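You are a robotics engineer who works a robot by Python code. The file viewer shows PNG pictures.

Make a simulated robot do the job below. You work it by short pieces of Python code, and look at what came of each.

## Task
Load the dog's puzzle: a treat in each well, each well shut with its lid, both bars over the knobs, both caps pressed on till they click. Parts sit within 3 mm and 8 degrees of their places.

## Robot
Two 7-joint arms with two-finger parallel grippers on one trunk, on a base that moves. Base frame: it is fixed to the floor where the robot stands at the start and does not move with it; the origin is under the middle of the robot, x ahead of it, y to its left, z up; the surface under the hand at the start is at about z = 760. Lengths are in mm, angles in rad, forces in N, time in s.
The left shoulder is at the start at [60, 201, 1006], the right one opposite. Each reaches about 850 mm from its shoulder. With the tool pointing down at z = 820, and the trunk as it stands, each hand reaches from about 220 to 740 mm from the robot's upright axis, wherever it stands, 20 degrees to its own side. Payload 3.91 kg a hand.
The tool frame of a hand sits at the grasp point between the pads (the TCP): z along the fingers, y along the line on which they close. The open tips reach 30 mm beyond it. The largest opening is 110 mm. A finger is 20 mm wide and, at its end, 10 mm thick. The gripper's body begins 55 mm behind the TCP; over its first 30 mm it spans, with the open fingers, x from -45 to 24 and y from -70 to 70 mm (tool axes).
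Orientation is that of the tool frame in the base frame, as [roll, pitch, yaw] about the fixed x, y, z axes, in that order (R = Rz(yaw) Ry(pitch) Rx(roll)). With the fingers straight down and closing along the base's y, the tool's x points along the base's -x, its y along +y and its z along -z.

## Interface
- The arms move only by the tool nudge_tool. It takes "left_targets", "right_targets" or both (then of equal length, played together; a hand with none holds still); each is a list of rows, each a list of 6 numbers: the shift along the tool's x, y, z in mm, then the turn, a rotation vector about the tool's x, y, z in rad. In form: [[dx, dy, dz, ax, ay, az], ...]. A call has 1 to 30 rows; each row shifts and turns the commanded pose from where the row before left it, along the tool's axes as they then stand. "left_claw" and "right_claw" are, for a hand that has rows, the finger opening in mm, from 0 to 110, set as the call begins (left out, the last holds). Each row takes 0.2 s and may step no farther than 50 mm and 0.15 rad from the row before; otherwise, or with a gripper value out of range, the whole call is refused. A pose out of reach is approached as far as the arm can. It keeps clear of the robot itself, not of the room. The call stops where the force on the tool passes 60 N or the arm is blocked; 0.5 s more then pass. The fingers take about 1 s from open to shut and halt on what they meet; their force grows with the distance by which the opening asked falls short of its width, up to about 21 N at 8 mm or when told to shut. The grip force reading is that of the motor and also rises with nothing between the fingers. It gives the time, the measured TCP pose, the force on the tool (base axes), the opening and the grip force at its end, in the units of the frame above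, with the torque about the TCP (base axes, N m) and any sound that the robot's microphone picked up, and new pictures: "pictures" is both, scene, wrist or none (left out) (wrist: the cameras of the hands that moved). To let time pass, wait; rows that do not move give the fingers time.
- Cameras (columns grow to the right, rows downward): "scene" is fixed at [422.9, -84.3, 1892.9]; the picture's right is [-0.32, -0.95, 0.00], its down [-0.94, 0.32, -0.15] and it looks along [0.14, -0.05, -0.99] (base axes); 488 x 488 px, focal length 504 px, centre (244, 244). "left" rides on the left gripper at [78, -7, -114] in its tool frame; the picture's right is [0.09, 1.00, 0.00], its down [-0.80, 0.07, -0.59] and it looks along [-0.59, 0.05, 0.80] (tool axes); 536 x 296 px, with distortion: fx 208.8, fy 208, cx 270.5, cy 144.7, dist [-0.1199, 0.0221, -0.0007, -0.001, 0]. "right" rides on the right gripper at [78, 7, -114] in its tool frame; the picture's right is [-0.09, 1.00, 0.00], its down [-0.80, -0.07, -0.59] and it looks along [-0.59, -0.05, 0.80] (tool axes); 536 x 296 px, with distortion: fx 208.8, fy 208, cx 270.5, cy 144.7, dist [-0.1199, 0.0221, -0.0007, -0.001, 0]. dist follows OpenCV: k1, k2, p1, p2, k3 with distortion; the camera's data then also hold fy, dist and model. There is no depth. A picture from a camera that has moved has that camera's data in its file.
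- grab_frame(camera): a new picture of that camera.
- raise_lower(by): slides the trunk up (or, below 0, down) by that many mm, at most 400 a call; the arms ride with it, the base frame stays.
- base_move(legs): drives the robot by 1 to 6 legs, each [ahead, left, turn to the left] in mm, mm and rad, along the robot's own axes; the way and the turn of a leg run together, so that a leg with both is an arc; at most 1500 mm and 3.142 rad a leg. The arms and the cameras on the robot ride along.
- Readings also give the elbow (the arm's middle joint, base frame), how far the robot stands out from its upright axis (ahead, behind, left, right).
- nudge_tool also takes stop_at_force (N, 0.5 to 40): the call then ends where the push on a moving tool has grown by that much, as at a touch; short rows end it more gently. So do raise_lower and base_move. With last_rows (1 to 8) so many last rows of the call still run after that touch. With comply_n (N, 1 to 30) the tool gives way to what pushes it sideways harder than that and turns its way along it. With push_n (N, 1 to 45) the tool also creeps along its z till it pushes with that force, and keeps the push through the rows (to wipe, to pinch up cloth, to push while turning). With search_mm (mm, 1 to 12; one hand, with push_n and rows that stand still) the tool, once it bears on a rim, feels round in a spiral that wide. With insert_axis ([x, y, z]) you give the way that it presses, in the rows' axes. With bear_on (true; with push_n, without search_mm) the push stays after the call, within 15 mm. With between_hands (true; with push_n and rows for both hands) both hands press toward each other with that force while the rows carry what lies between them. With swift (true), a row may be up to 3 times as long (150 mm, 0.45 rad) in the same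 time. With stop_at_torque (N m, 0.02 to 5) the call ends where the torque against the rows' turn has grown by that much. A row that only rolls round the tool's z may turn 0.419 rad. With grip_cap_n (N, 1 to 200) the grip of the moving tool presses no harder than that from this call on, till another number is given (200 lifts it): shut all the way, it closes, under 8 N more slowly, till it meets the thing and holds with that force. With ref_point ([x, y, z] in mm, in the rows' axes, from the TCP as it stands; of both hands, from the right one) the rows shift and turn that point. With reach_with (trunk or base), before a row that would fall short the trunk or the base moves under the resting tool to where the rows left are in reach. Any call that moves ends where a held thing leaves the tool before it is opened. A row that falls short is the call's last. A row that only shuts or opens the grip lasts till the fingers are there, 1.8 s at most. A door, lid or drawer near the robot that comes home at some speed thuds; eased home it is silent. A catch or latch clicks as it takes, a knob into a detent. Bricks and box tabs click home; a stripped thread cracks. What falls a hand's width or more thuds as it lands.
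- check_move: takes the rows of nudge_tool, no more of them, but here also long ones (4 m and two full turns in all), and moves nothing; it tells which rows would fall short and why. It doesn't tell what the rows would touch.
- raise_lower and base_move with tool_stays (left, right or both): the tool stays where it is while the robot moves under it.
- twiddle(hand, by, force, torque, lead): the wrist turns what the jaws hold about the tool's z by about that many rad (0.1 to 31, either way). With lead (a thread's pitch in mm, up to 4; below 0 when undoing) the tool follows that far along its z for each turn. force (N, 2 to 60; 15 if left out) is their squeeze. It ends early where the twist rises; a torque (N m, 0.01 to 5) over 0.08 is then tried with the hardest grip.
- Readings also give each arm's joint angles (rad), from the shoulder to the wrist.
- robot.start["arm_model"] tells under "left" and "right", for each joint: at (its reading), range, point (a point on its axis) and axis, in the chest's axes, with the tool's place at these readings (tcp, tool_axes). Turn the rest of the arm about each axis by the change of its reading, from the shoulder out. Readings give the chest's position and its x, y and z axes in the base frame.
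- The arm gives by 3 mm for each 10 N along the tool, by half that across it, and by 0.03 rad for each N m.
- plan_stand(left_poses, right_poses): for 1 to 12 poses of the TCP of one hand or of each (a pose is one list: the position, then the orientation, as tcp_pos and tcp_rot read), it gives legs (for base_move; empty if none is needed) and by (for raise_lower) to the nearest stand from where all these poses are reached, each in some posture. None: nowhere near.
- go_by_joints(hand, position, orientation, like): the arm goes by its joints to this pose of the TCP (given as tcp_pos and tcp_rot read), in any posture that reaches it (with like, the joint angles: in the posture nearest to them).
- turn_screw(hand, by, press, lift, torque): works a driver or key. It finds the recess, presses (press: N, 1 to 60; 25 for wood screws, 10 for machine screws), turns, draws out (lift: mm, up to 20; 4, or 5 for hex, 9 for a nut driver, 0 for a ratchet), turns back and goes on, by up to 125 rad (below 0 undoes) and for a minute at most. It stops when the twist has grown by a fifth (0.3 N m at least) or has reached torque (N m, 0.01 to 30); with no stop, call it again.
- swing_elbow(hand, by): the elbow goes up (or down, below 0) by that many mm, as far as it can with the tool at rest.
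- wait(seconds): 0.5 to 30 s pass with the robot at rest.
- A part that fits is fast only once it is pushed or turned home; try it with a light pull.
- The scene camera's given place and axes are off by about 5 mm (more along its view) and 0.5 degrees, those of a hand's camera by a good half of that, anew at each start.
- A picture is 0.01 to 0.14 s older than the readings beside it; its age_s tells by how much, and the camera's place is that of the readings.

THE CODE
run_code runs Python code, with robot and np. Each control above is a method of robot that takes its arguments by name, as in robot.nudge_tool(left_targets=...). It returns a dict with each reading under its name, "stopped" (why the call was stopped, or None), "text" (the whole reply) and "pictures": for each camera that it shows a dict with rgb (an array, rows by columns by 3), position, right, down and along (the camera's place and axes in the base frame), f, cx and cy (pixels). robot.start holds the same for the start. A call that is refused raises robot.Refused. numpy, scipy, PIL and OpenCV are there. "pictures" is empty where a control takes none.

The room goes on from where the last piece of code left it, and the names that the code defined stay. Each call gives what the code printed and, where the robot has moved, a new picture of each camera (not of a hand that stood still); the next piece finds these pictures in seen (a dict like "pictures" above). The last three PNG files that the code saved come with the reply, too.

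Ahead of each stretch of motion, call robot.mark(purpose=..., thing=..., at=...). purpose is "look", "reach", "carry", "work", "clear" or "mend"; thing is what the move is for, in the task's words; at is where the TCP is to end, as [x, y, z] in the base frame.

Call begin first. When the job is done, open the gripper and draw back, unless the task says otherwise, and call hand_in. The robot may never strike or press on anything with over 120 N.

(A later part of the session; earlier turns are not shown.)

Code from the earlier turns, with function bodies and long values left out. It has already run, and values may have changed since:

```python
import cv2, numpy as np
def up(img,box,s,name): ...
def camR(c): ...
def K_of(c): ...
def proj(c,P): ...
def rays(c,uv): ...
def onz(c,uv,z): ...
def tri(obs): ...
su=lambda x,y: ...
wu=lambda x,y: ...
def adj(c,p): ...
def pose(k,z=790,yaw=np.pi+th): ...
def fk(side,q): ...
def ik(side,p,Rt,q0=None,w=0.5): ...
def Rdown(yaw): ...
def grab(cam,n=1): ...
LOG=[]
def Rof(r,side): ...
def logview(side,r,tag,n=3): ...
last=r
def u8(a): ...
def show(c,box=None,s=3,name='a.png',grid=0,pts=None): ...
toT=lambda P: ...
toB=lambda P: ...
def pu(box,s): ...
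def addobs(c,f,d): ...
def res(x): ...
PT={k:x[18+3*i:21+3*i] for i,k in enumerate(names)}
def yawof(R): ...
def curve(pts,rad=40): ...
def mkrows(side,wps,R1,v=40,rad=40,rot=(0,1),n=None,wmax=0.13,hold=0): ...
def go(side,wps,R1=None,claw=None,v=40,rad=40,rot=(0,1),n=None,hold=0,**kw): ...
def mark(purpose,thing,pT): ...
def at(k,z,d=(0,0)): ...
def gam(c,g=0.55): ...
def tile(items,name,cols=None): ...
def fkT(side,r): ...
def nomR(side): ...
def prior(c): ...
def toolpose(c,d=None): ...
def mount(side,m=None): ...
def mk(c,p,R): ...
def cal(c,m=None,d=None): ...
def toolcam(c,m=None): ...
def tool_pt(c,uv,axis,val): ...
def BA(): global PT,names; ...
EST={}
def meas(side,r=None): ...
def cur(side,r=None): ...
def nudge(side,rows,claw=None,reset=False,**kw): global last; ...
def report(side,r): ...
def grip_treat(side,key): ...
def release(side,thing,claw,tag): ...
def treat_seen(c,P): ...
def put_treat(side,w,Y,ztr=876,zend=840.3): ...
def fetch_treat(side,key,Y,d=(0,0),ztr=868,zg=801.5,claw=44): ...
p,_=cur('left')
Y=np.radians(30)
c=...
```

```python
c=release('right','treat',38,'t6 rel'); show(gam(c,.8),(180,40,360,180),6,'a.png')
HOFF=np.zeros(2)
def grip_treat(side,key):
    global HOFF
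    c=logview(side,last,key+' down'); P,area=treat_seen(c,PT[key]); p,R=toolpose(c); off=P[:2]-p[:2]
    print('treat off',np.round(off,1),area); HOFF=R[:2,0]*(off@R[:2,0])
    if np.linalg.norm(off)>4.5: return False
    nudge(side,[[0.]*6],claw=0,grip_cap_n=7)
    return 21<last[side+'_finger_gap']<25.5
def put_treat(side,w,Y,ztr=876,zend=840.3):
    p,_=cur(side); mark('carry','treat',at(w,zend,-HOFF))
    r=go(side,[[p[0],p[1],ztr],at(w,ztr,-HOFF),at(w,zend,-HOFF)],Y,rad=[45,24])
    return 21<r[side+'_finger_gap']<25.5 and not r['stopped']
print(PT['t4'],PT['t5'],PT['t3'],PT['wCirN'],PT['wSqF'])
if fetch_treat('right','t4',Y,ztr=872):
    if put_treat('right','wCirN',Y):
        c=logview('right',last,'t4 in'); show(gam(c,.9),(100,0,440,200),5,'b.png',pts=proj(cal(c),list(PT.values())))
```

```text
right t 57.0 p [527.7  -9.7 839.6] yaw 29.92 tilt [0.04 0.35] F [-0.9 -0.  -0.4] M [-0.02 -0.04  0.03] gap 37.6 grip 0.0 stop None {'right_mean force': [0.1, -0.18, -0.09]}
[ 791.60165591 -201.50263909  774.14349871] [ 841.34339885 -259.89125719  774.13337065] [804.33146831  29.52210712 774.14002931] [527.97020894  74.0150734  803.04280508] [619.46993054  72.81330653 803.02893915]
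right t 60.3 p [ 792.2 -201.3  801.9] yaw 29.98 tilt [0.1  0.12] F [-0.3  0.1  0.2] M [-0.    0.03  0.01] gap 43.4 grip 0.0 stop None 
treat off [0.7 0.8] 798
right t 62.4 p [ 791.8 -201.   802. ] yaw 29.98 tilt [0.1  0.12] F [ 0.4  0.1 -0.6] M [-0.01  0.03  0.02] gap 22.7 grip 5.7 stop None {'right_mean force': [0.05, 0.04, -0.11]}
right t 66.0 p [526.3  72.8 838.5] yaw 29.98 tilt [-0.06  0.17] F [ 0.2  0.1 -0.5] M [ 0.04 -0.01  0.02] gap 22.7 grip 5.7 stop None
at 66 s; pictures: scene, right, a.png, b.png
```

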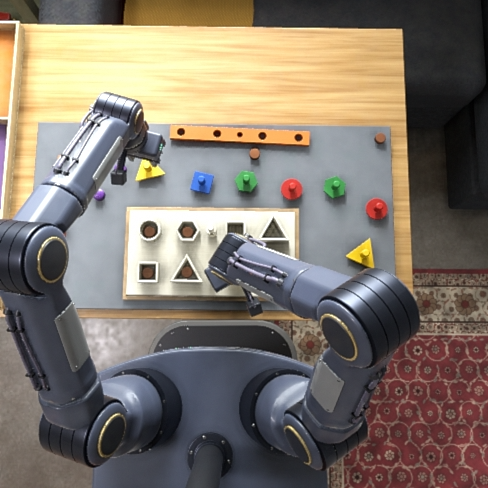

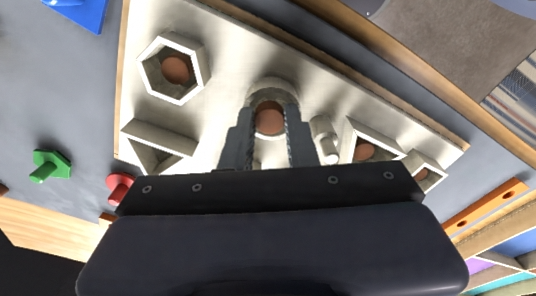

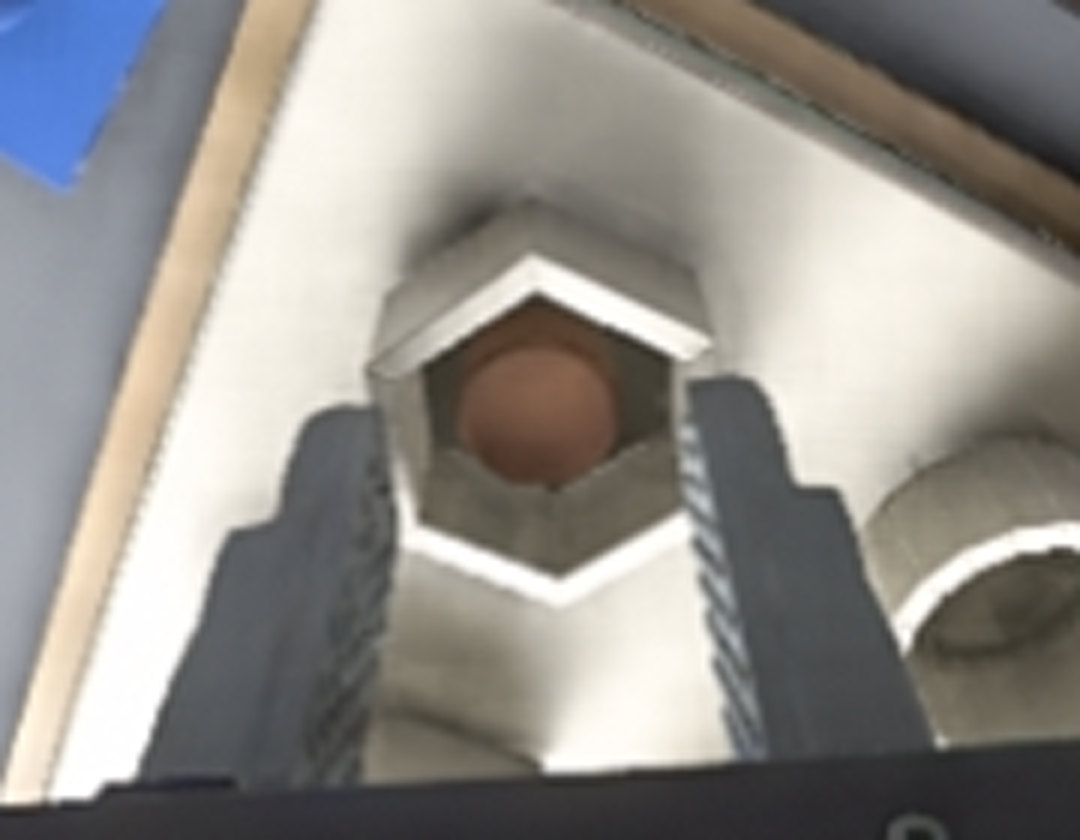

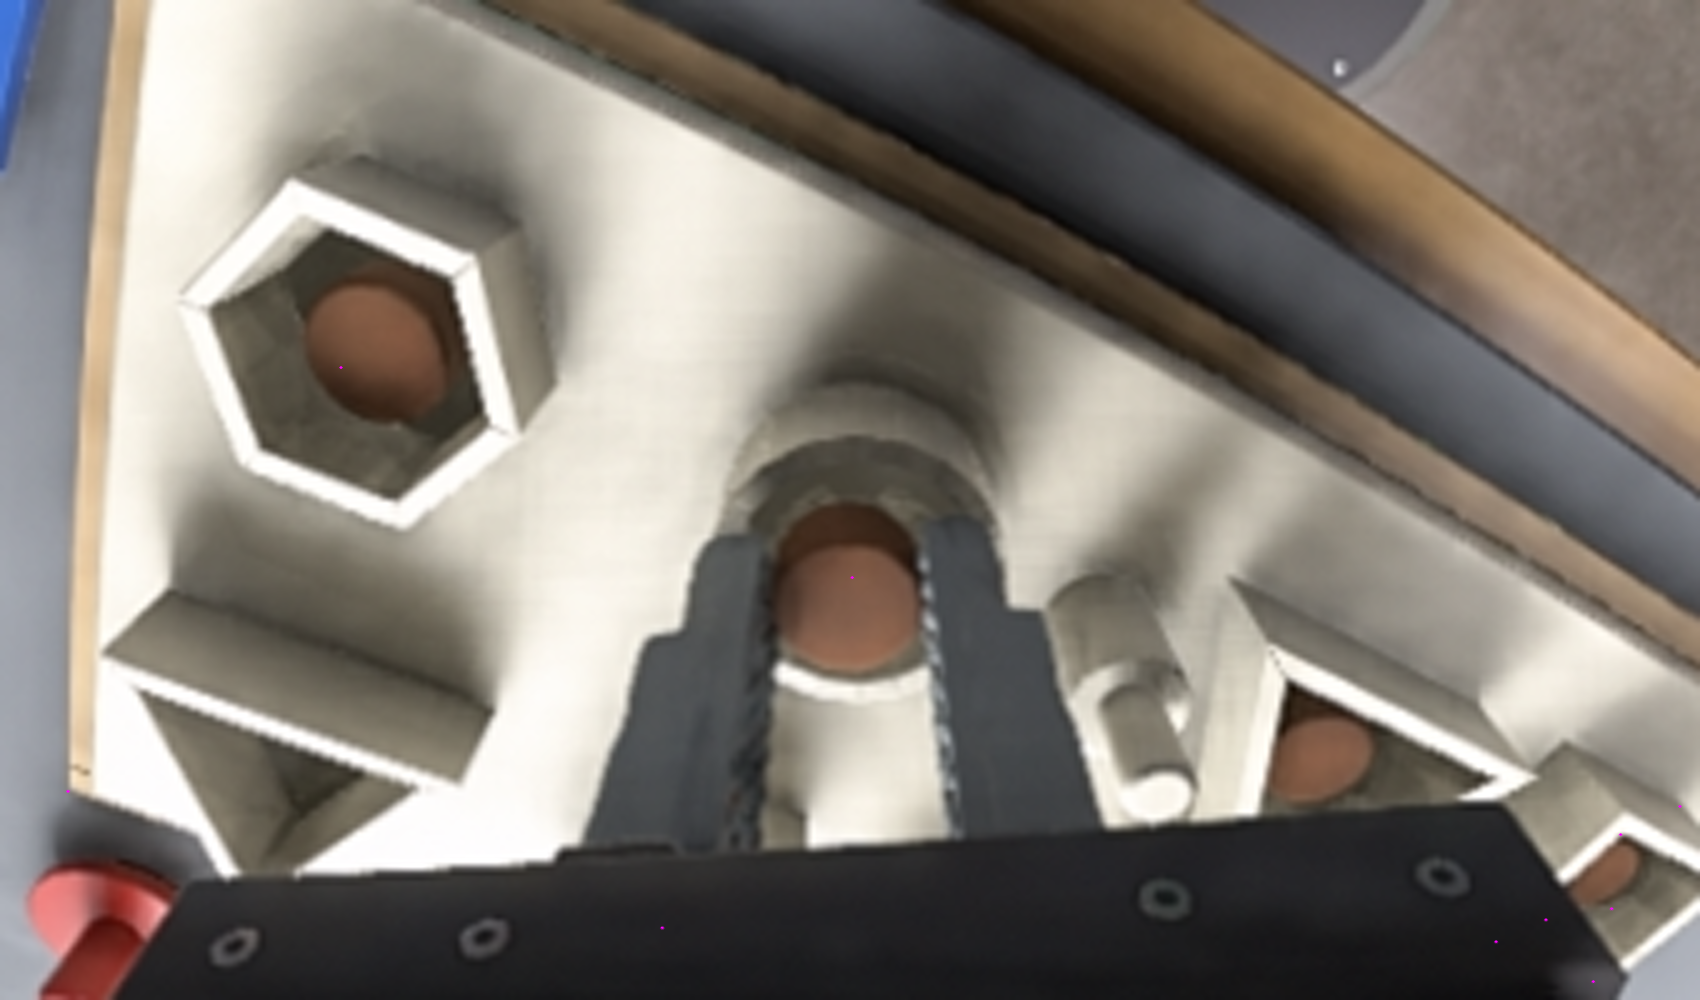

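```python
q=onz(cal(c),[pu((100,0),5)(135,685),pu((100,0),5)(420,788)],803.2); s_=np.linalg.norm(q[0]-q[1]); print(q,s_,q.mean(0)+[s_/2/np.sqrt(3),0,0])
PT['wTriF']=np.array([618.8,-10.2,803.1])
c=release('right','treat',38,'t4 rel'); show(gam(c,.8),(180,40,360,180),6,'a.png')
Y=np.radians(10)
if fetch_treat('right','t5',Y,ztr=876):
    if put_treat('right','wTriF',Y,zend=848):
        c=logview('right',last,'t5 over'); show(gam(c,.9),(100,0,440,200),5,'b.png',pts=proj(cal(c),list(PT.values())))
```

```text
[[602.3052745  -36.01254981 803.2       ]
 [603.11166869  18.52828043 803.2       ]] 54.54679124197697 [618.4547739   -8.74213469 803.2       ]
right t 66.8 p [527.6  73.2 841.1] yaw 29.86 tilt [-0.22  0.2 ] F [-0.1  0.7 -0.4] M [ 0.   -0.01  0.01] gap 37.7 grip 0.1 stop None {'right_mean force': [-0.06, 0.06, -0.22]}
right t 70.9 p [ 842.3 -259.5  801. ] yaw 9.80 tilt [-0.06  0.16] F [0.  0.5 0.3] M [0.01 0.   0.  ] gap 43.9 grip 0.1 stop None 
treat off [1.2 0.3] 797
right t 73.0 p [ 842.2 -258.9  801.4] yaw 9.80 tilt [-0.04  0.05] F [-0.5 -0.6 -0.3] M [ 0.02  0.02 -0.01] gap 22.7 grip 6.2 stop None {'right_mean force': [0.1, 0.02, -0.05]}
right t 76.3 p [618.9 -11.6 850.4] yaw 9.80 tilt [-0.1   0.04] F [ 0.6 -0.3 -0.7] M [-0.03 -0.01  0.04] gap 22.7 grip 5.6 stop None
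at 76 s; pictures: scene, right, a.png, b.png
```

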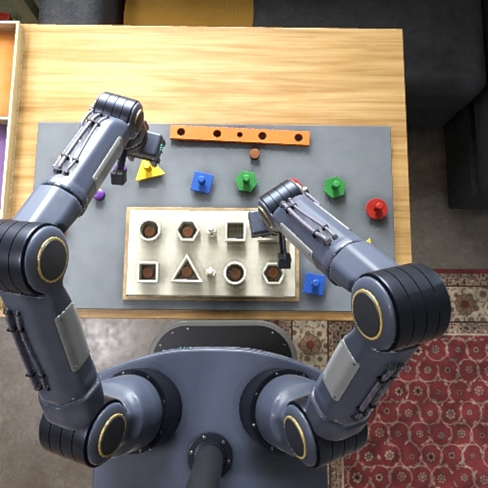

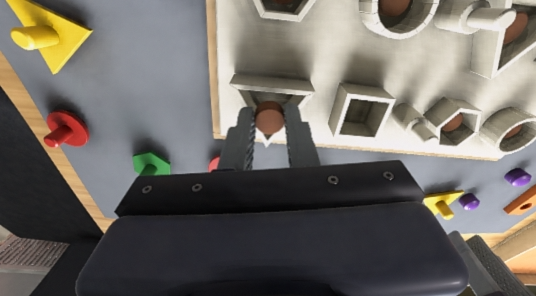

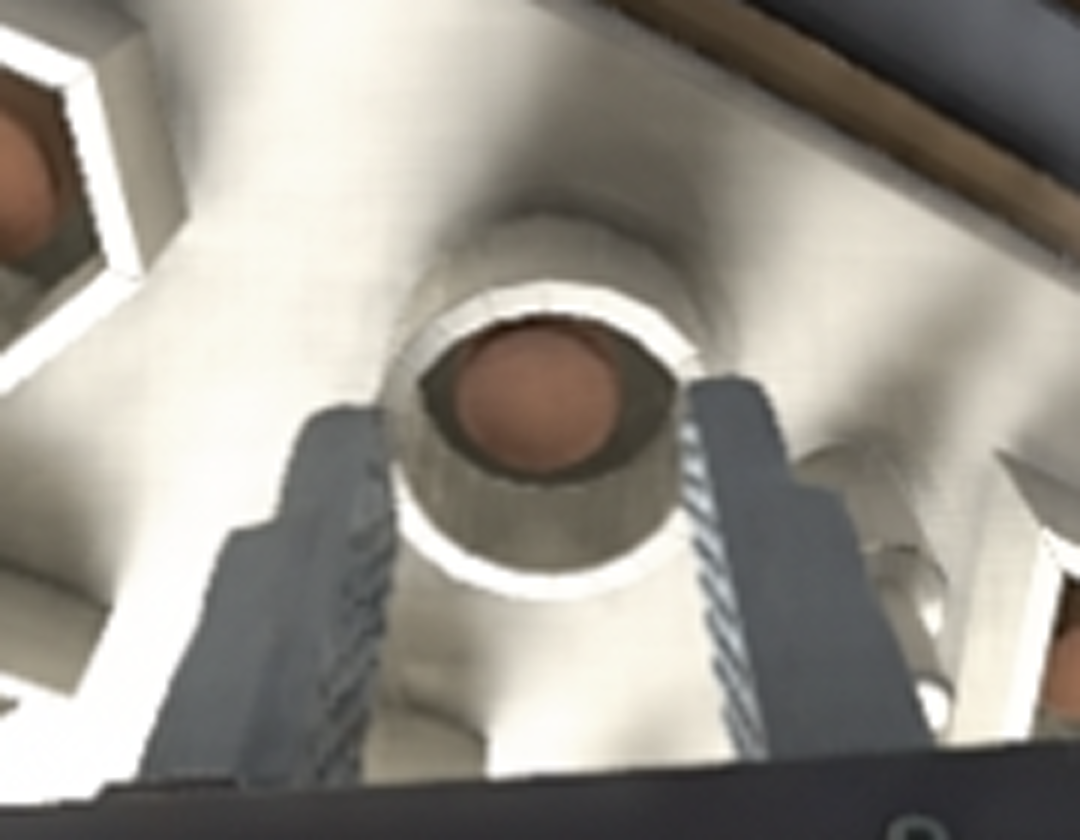

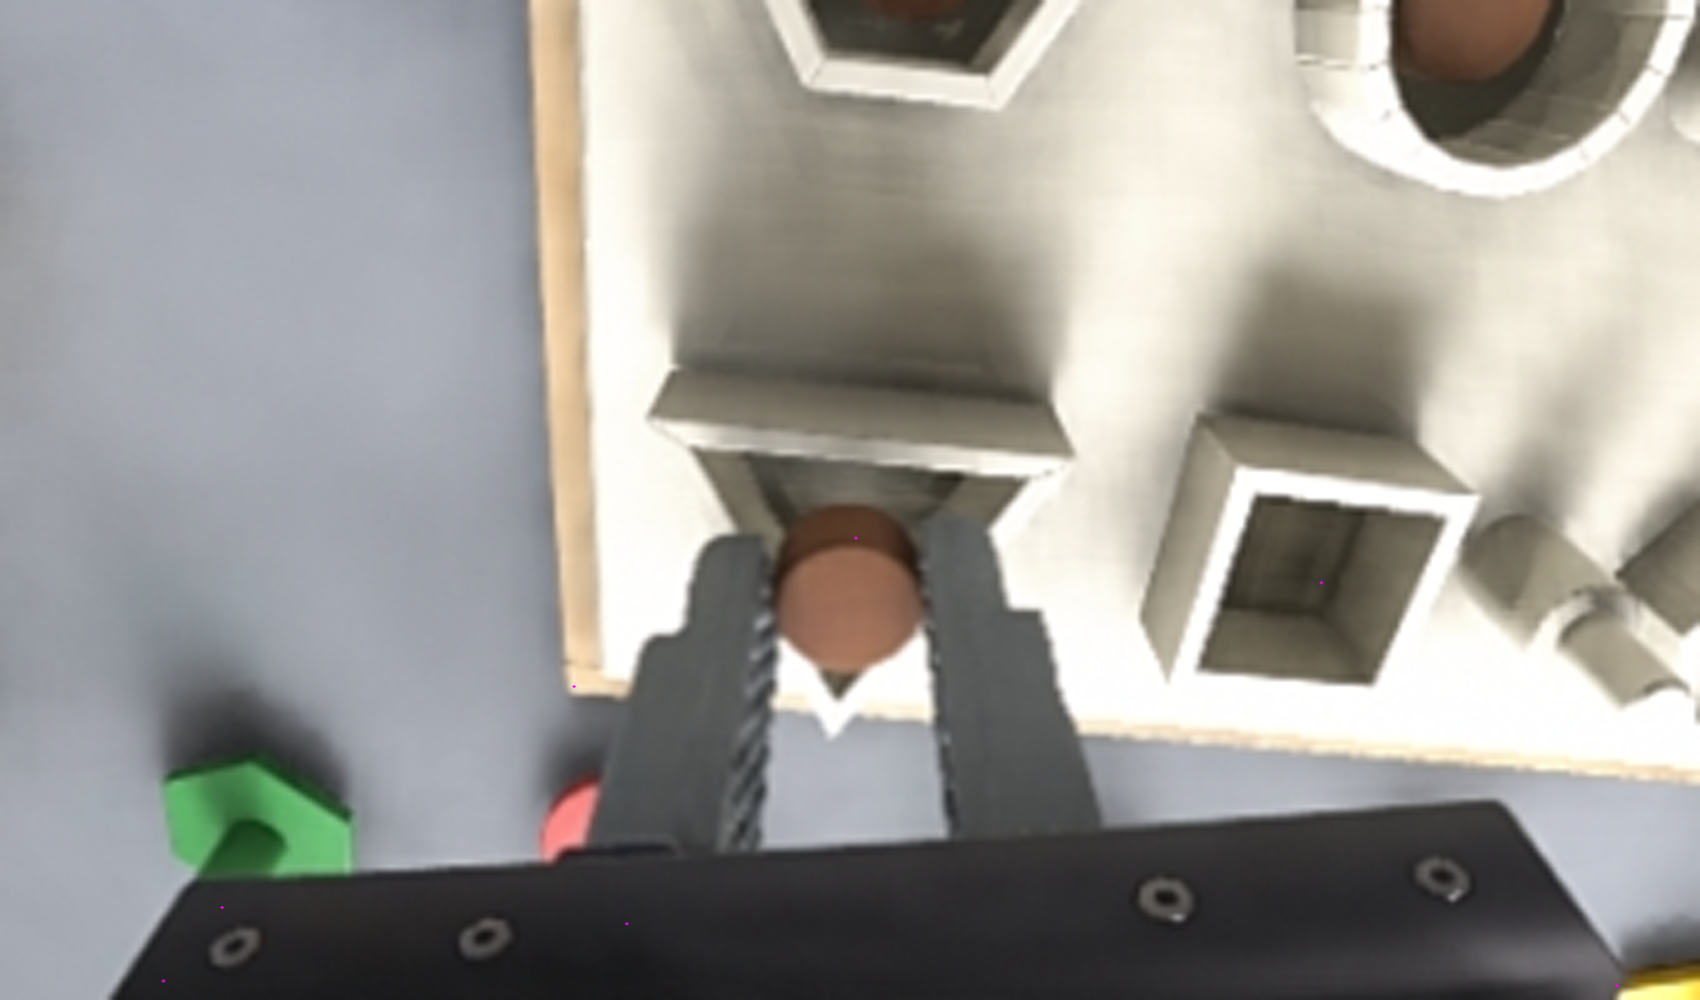

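```python
f=pu((100,0),5)
q=onz(cal(c),[f(690,447),f(1033,478),f(837,701)],803.2); cen=q.mean(0); tp,tR=toolpose(c)
h=tool_pt(c,f(849,609),2,24.5); held=tp+tR@h; print(cen,held,h)
d=(cen-held)[:2]; p,_=cur('right'); assert np.linalg.norm(d)<4
go('right',[[p[0]+d[0],p[1]+d[1],840]],Y,v=6,stop_at_force=2.5)
c=release('right','treat',38,'t5 rel'); show(gam(c,.8),(180,40,360,180),6,'a.png')
if fetch_treat('right','t3',Y,ztr=868,d=(0.5,0),claw=42):
    if put_treat('right','wSqF',Y):
        c=logview('right',last,'t3 in'); show(gam(c,.9),(100,0,440,200),5,'b.png',pts=proj(cal(c),list(PT.values())))
```

```text
[620.9905201  -10.35397658 803.2       ] [620.11422877 -11.03716674 825.22610028] [-1.68694022  0.01849088 24.5       ]
right t 77.1 p [618.2  -8.5 838.5] yaw 9.80 tilt [-0.04  0.05] F [-0.6 -1.1 -0.5] M [0.01 0.01 0.01] gap 22.7 grip 5.0 stop None 
right t 77.9 p [618.1  -8.8 838.3] yaw 9.80 tilt [-0.1   0.04] F [ 0.8 -0.6  0.8] M [-0.03  0.01  0.01] gap 37.8 grip 0.0 stop None {'right_mean force': [0.14, -0.11, -0.11]}
right t 80.4 p [804.6  29.7 801.5] yaw 9.80 tilt [-0.12  0.15] F [ 0.3 -0.3  0. ] M [-0.04 -0.    0.01] gap 41.5 grip 0.0 stop None 
treat off [11.8  1.5] 1644
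at 80 s; pictures: scene, right, a.png
```

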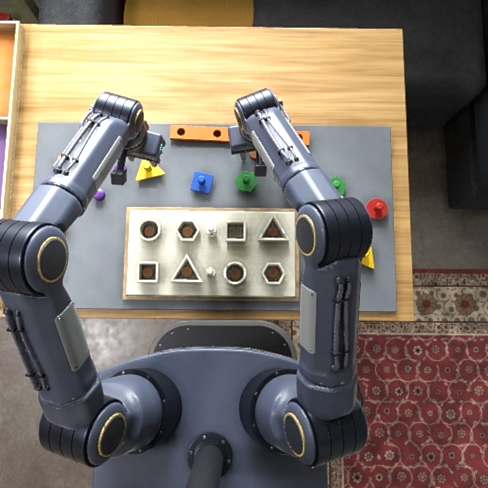

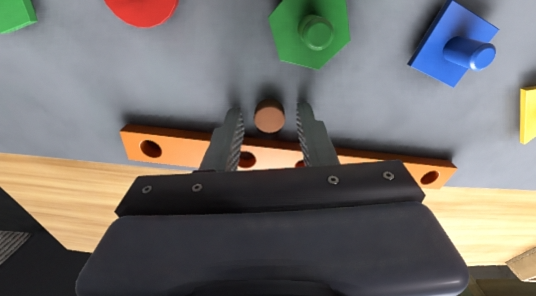

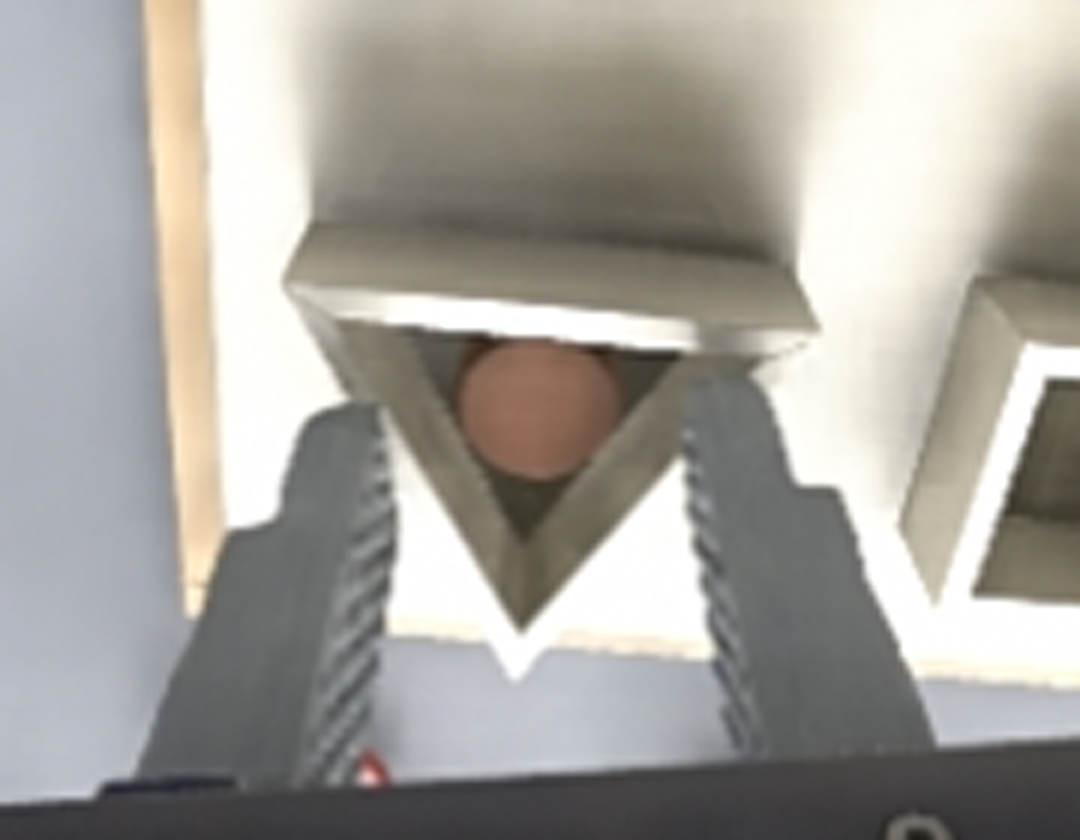

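```python
HOFF=np.zeros(2)
nudge('right',[[0.]*6],claw=0,grip_cap_n=7)
if 21<last['right_finger_gap']<25.5 and put_treat('right','wSqF',Y):
    c=logview('right',last,'t3 in'); show(gam(c,.9),(100,0,440,200),5,'b.png',pts=proj(cal(c),list(PT.values())))
```

```text
right t 82.2 p [804.6  30.  801.5] yaw 10.08 tilt [-0.05  0.17] F [ 0.   0.  -1.3] M [ 0.02 -0.02  0.  ] gap 22.6 grip 5.3 stop None {'right_mean force': [-0.05, 0.06, 0.33]}
right t 84.6 p [618.5  73.6 839.3] yaw 10.14 tilt [ 0.16 -0.03] F [-0.2  0.7  1.1] M [ 0.02  0.01 -0.02] gap 22.6 grip 6.1 stop None
at 85 s; pictures: scene, right, b.png
```

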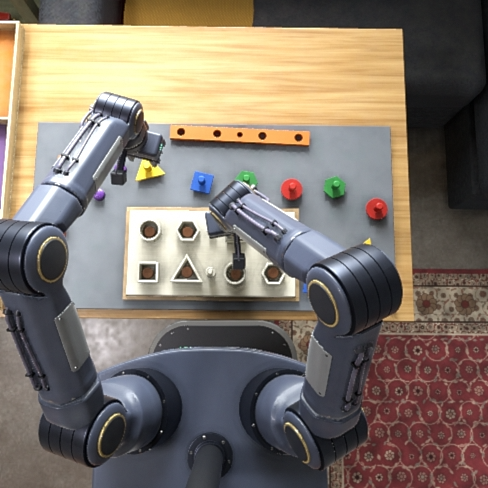

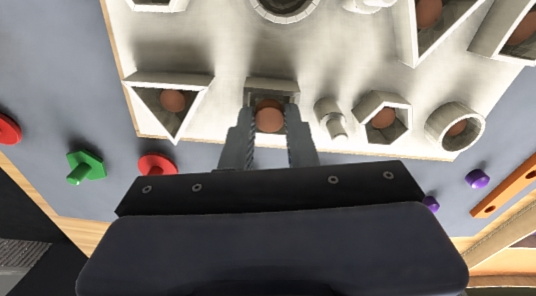

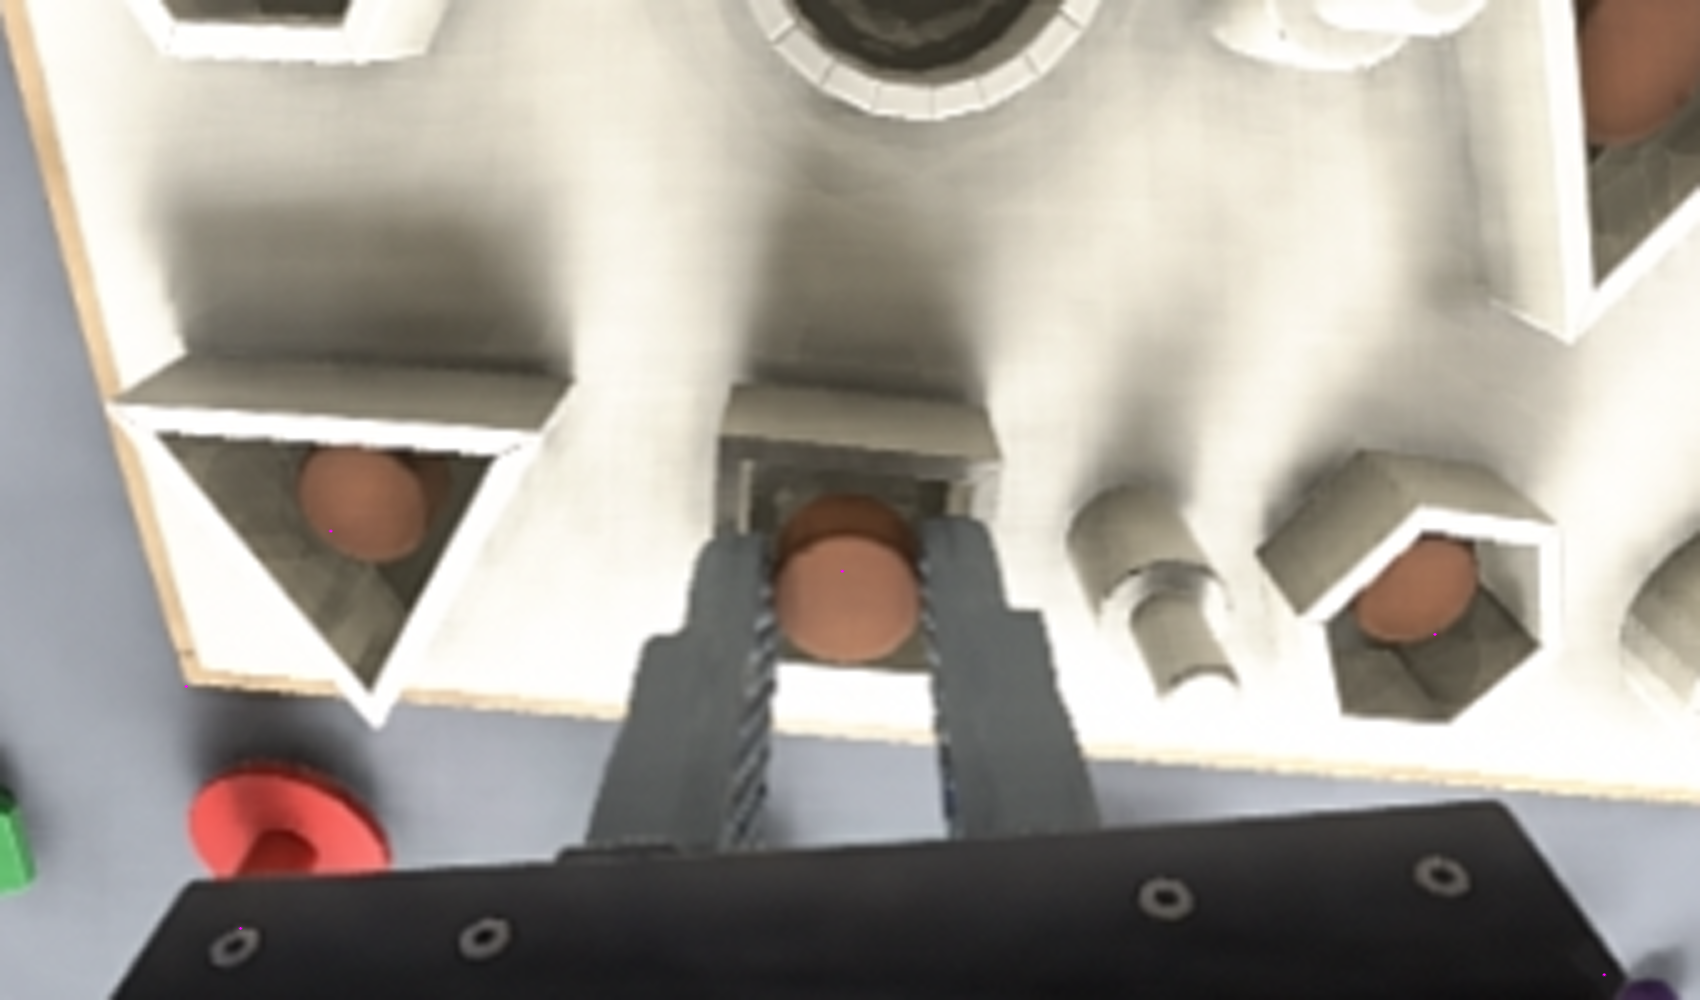

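```python
c=release('right','treat',38,'t3 rel'); show(gam(c,.8),(180,40,360,180),6,'a.png')
print([(i,v['side'],v['tag']) for i,v in enumerate(LOG)])
V={v['tag']+v['side'][0]:v for v in LOG}
tile([(gam(V['t3 downr'],.8),(255,0,365,80),8),(gam(V['t3 downr'],.8),(400,0,510,95),8),(gam(V['t6 inr'],.8),(0,0,110,95),8),(gam(V['t7 overl'],.8),(440,50,536,135),8)],'b.png',2)
```

```text
right t 85.4 p [619.1  73.3 840.8] yaw 10.14 tilt [ 0.16 -0.03] F [0.3 0.7 0.4] M [-0.02 -0.02 -0.02] gap 37.8 grip 0.1 stop None {'right_mean force': [-0.29, 0.17, 0.26]}
[(0, 'left', 'start'), (1, 'right', 'start'), (2, 'left', 'stand'), (3, 'right', 'stand'), (4, 'left', 't8 hover'), (5, 'left', 't8 grip'), (6, 'left', 't8 hover2'), (7, 'left', 't8 down2'), (8, 'left', 't8 grip2'), (9, 'left', 't8 over'), (10, 'left', 't8 in'), (11, 'left', 't8 rel'), (12, 'left', 't7 hover'), (13, 'left', 't7 down'), (14, 'left', 't7 over'), (15, 'left', 't7 rel'), (16, 'left', 't1 hover'), (17, 'left', 't1 down'), (18, 'left', 't1 in'), (19, 'left', 't1 rel'), (20, 'left', 't2 down'), (21, 'left', 't2 in'), (22, 'left', 't2 rel'), (23, 'left', 'triL hover'), (24, 'right', 't6 hover'), (25, 'right', 't6 down'), (26, 'right', 't6 in'), (27, 'right', 't6 rel'), (28, 'right', 't4 down'), (29, 'right', 't4 in'), (30, 'right', 't4 rel'), (31, 'right', 't5 down'), (32, 'right', 't5 over'), (33, 'right', 't5 rel'), (34, 'right', 't3 down'), (35, 'right', 't3 in'), (36, 'right', 't3 rel')]
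at 85 s; pictures: scene, right, a.png, b.png
```

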